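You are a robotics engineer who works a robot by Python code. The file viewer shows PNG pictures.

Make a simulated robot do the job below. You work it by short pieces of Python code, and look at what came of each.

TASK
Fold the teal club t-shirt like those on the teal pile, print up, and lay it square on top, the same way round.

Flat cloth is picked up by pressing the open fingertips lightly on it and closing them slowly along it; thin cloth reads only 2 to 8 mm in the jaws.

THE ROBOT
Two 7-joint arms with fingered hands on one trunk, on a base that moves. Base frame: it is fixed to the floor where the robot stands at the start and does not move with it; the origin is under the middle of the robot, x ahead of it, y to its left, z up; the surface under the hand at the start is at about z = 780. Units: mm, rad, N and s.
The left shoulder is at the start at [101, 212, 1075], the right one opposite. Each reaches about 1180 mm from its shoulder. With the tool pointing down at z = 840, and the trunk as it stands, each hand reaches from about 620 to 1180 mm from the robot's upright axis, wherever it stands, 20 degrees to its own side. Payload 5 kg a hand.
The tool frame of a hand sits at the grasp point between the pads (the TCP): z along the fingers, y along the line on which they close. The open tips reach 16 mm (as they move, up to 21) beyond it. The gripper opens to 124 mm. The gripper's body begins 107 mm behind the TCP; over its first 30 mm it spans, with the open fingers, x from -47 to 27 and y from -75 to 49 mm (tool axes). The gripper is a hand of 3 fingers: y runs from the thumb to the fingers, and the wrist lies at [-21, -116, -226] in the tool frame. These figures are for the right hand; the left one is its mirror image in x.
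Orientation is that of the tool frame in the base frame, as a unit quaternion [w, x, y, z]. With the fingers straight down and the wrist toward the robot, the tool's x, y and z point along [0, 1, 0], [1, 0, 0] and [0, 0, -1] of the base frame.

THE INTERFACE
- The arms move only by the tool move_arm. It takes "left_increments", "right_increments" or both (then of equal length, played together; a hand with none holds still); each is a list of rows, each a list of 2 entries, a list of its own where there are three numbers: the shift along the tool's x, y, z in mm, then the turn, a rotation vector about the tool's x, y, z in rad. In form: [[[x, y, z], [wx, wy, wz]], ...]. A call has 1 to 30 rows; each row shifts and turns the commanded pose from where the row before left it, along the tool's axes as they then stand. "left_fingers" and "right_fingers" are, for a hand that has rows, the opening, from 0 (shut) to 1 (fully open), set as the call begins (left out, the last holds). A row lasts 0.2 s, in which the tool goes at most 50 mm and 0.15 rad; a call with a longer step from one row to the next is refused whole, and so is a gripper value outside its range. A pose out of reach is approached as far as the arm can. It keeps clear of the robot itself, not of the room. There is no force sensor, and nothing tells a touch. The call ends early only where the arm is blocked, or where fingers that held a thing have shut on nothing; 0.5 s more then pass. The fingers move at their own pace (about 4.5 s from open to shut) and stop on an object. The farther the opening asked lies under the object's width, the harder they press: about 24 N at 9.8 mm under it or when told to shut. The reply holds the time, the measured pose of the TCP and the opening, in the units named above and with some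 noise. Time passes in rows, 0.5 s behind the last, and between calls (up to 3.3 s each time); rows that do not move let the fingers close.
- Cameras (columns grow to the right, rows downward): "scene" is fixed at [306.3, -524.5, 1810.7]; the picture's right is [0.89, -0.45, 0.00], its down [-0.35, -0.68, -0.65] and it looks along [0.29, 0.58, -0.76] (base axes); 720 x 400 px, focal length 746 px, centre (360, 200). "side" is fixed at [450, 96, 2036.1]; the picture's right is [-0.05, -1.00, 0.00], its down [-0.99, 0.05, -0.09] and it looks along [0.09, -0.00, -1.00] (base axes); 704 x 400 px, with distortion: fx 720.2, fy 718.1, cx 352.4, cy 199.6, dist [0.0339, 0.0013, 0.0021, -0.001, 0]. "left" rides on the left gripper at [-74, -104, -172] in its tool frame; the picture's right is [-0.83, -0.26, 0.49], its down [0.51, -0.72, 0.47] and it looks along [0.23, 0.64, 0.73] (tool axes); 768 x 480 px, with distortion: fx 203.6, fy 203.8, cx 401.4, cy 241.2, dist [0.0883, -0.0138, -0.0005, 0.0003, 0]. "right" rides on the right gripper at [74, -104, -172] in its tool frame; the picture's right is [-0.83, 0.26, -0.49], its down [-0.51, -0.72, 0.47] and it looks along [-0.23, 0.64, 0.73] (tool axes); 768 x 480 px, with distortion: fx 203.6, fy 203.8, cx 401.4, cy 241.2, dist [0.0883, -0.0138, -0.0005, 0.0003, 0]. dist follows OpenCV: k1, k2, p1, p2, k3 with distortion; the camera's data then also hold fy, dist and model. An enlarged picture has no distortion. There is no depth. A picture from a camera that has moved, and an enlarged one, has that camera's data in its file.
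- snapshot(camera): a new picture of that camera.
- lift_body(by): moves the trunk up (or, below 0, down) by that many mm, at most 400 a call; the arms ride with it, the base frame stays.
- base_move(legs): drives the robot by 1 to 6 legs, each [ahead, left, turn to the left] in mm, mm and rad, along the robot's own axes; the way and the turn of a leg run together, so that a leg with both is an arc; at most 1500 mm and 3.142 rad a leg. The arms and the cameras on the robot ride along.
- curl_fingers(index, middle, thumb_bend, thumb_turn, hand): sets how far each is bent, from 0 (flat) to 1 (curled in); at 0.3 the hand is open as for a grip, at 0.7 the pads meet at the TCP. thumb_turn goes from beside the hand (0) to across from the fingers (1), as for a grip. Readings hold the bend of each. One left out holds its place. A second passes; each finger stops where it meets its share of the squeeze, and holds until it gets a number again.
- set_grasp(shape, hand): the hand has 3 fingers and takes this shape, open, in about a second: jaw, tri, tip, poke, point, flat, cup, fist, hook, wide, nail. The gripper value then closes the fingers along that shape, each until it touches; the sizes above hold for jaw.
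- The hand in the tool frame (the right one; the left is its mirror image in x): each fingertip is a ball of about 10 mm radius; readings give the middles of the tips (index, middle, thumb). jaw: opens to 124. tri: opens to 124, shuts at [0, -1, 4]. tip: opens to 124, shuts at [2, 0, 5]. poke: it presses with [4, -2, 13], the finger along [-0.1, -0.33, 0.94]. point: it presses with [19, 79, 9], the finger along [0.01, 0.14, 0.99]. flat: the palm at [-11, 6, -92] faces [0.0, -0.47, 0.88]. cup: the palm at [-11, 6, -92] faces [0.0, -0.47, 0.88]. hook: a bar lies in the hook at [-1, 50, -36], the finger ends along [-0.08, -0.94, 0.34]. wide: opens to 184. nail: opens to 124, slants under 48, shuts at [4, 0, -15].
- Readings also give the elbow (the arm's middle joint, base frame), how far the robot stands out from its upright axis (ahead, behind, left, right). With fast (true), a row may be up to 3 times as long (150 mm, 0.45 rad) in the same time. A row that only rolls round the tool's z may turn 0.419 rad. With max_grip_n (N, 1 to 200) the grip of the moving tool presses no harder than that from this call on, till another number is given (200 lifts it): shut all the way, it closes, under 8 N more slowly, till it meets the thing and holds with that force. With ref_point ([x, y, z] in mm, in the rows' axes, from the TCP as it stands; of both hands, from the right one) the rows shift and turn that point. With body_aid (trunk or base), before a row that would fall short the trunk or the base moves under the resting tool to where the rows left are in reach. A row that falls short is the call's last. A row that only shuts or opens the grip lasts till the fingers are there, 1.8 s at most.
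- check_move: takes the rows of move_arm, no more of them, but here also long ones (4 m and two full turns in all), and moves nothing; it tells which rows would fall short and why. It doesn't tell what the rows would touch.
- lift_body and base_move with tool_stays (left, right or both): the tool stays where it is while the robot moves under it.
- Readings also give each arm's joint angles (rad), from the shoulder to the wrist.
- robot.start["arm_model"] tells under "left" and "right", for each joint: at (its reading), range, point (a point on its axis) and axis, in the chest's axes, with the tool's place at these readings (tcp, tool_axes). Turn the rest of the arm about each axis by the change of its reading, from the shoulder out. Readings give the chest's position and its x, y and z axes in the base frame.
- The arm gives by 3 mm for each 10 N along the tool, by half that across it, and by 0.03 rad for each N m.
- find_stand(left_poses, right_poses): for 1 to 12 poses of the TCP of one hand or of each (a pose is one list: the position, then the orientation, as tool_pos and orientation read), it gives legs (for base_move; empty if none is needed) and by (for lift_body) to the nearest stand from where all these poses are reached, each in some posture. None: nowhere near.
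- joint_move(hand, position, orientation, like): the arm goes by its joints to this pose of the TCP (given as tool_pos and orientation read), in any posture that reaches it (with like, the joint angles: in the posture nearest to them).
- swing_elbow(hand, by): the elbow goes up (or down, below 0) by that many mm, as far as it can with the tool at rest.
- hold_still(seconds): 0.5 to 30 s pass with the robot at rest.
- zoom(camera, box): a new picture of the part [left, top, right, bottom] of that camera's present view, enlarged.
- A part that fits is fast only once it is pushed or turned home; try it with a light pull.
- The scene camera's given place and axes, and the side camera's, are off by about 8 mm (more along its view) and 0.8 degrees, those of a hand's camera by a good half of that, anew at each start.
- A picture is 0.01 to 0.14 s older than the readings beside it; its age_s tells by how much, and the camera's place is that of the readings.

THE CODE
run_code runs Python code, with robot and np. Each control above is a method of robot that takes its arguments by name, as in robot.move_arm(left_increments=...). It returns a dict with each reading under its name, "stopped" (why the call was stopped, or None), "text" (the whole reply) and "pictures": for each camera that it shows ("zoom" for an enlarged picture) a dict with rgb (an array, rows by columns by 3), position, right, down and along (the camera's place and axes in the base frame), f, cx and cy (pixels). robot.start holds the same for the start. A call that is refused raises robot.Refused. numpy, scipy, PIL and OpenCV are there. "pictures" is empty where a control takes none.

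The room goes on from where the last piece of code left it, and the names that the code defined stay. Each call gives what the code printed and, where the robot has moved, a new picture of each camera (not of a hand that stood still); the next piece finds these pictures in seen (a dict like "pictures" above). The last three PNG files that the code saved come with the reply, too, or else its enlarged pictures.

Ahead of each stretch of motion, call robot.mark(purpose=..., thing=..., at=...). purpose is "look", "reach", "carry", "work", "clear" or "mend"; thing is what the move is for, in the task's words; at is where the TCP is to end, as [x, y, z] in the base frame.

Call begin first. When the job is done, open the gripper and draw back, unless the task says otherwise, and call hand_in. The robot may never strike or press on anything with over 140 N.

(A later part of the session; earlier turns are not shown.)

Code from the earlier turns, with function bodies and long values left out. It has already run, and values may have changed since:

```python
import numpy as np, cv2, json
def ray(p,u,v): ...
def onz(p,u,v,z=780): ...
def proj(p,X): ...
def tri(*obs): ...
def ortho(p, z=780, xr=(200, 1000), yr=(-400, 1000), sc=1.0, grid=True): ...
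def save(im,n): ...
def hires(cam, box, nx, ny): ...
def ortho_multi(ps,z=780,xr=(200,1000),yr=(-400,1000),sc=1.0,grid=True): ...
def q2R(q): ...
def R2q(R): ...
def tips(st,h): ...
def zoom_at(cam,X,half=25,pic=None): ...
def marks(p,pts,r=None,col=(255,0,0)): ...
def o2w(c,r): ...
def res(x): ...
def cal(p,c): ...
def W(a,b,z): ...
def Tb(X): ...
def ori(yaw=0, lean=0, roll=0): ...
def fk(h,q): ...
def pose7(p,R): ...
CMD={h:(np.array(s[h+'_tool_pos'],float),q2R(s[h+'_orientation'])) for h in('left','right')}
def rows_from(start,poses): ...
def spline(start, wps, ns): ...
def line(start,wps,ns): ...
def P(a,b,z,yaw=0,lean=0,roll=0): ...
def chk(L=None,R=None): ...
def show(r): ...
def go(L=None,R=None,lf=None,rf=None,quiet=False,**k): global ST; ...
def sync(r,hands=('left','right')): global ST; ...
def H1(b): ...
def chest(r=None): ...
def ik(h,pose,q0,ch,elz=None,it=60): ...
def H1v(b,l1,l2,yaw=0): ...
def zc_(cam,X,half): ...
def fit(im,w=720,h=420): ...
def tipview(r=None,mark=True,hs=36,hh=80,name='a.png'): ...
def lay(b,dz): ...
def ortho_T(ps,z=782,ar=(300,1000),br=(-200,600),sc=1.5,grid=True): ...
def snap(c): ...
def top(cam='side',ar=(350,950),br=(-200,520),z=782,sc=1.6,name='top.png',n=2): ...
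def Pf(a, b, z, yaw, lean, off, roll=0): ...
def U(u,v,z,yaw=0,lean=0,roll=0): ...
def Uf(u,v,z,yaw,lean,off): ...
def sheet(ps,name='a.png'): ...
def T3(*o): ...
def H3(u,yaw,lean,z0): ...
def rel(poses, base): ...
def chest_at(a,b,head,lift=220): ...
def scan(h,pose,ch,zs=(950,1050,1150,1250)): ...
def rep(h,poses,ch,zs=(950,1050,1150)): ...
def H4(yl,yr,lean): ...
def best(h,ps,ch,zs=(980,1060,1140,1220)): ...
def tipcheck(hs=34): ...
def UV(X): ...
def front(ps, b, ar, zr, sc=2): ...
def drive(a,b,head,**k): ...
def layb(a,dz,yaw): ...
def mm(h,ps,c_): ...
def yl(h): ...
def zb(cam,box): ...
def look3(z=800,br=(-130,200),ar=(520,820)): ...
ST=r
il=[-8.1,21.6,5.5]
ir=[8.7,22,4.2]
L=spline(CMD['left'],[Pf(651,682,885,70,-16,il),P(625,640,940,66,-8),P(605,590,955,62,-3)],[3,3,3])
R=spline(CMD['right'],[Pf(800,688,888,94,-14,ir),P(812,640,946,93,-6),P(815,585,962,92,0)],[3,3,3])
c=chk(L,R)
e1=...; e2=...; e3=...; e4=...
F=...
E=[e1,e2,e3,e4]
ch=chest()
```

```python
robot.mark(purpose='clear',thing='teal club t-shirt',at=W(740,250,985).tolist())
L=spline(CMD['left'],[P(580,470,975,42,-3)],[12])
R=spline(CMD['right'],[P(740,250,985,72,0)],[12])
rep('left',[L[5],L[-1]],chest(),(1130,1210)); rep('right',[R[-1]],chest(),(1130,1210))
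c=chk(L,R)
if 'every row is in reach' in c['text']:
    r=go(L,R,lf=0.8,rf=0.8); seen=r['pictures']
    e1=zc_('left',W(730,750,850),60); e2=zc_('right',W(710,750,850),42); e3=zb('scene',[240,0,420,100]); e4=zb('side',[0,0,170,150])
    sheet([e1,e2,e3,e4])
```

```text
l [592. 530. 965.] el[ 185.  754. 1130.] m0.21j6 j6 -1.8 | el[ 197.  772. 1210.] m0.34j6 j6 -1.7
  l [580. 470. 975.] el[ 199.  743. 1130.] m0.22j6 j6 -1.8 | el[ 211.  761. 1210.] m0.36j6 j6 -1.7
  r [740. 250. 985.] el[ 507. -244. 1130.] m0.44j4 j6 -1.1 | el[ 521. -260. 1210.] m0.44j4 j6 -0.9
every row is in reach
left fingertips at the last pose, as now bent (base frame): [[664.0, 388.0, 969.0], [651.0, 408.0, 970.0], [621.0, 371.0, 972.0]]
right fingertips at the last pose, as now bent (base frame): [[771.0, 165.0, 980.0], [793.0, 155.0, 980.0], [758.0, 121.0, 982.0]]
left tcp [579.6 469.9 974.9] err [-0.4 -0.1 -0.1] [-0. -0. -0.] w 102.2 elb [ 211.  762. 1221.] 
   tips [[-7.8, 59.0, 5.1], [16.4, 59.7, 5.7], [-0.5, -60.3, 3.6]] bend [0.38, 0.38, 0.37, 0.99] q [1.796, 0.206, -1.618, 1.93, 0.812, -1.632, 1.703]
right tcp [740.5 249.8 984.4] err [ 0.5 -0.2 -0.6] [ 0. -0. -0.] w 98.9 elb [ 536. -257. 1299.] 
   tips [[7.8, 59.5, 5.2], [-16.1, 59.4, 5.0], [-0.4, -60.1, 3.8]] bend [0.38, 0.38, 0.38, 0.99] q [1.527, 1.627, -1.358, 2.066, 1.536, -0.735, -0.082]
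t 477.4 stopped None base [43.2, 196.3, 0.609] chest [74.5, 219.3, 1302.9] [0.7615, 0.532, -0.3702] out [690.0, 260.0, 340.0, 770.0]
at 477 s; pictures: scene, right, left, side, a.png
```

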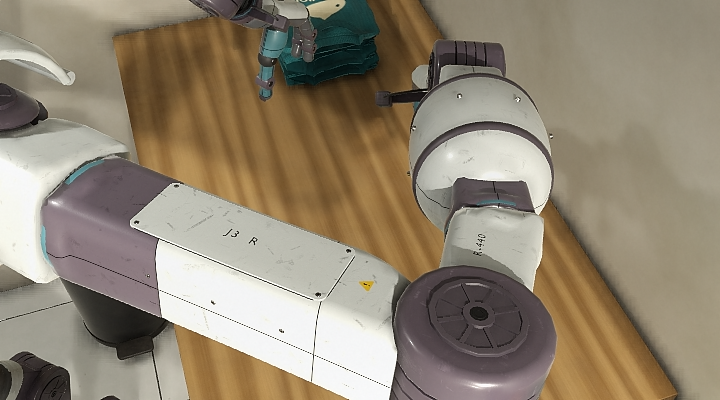

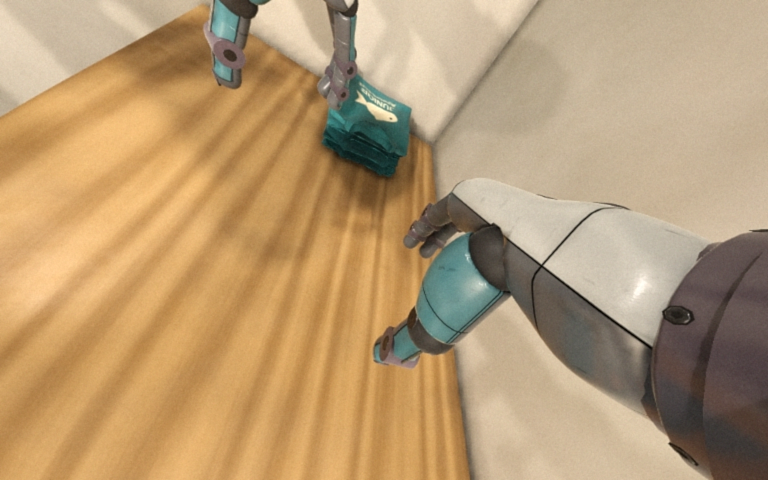

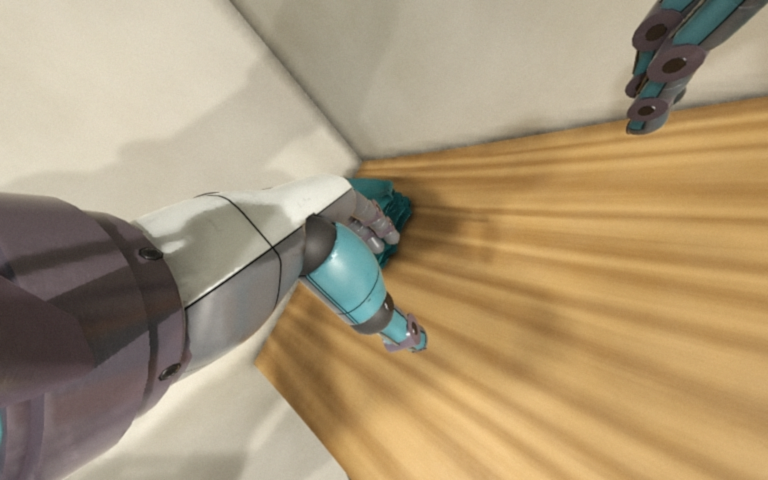

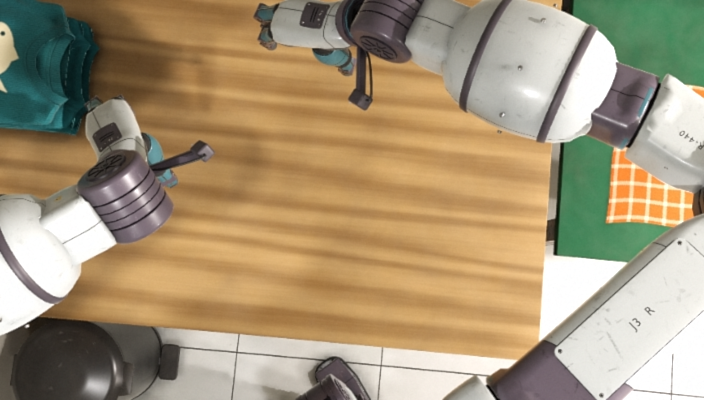

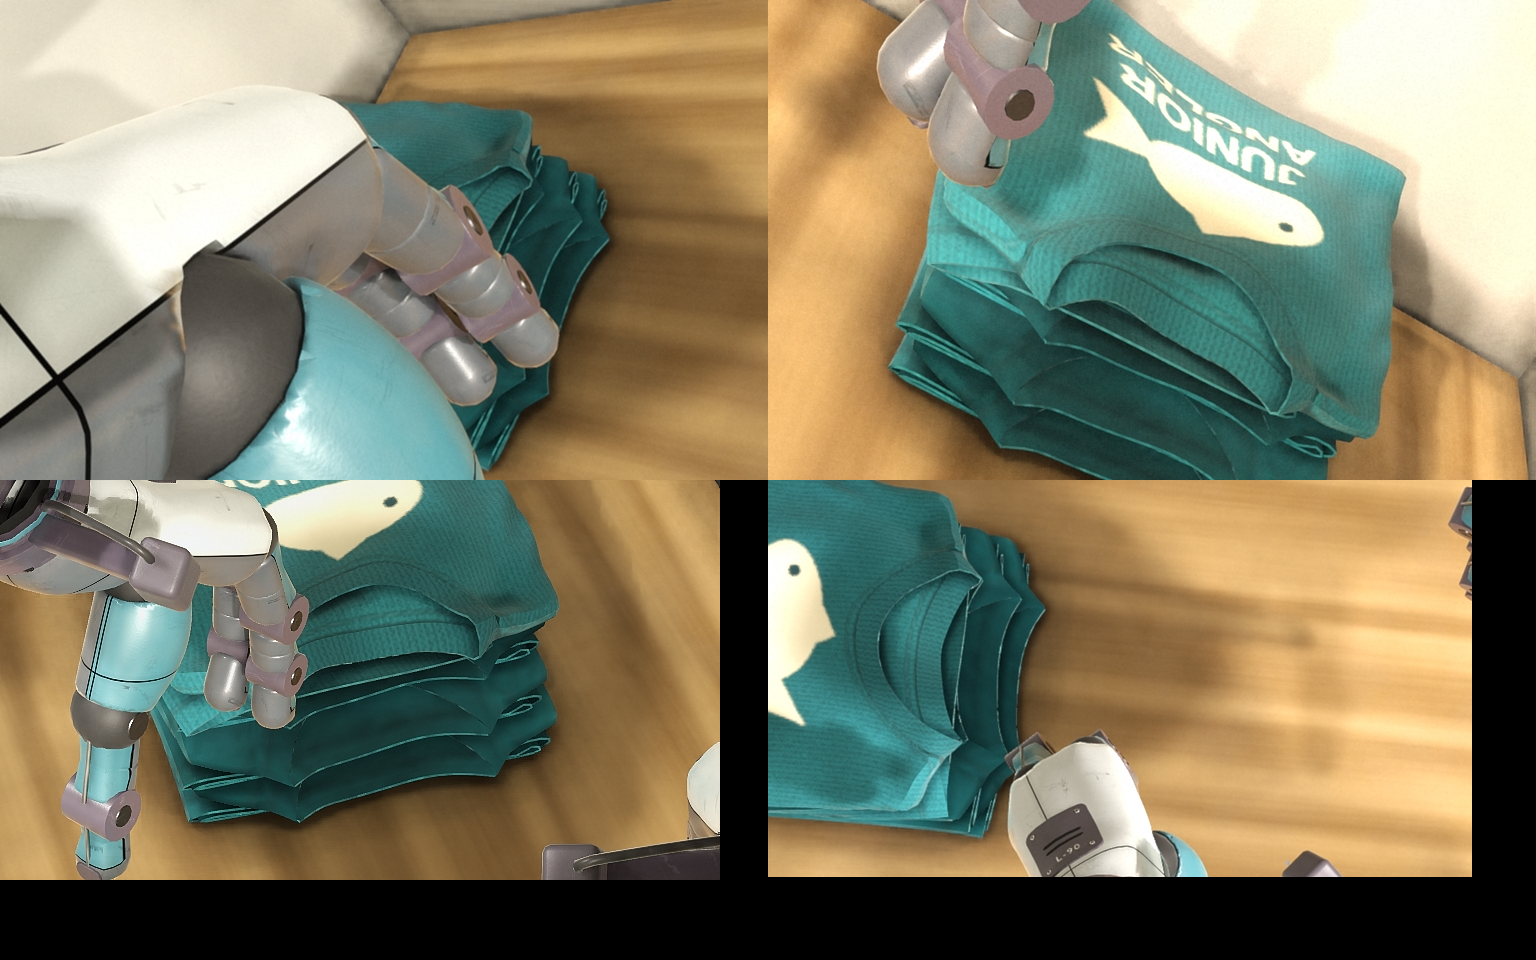

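Request:
hand_in()

```text
Handed in.
```

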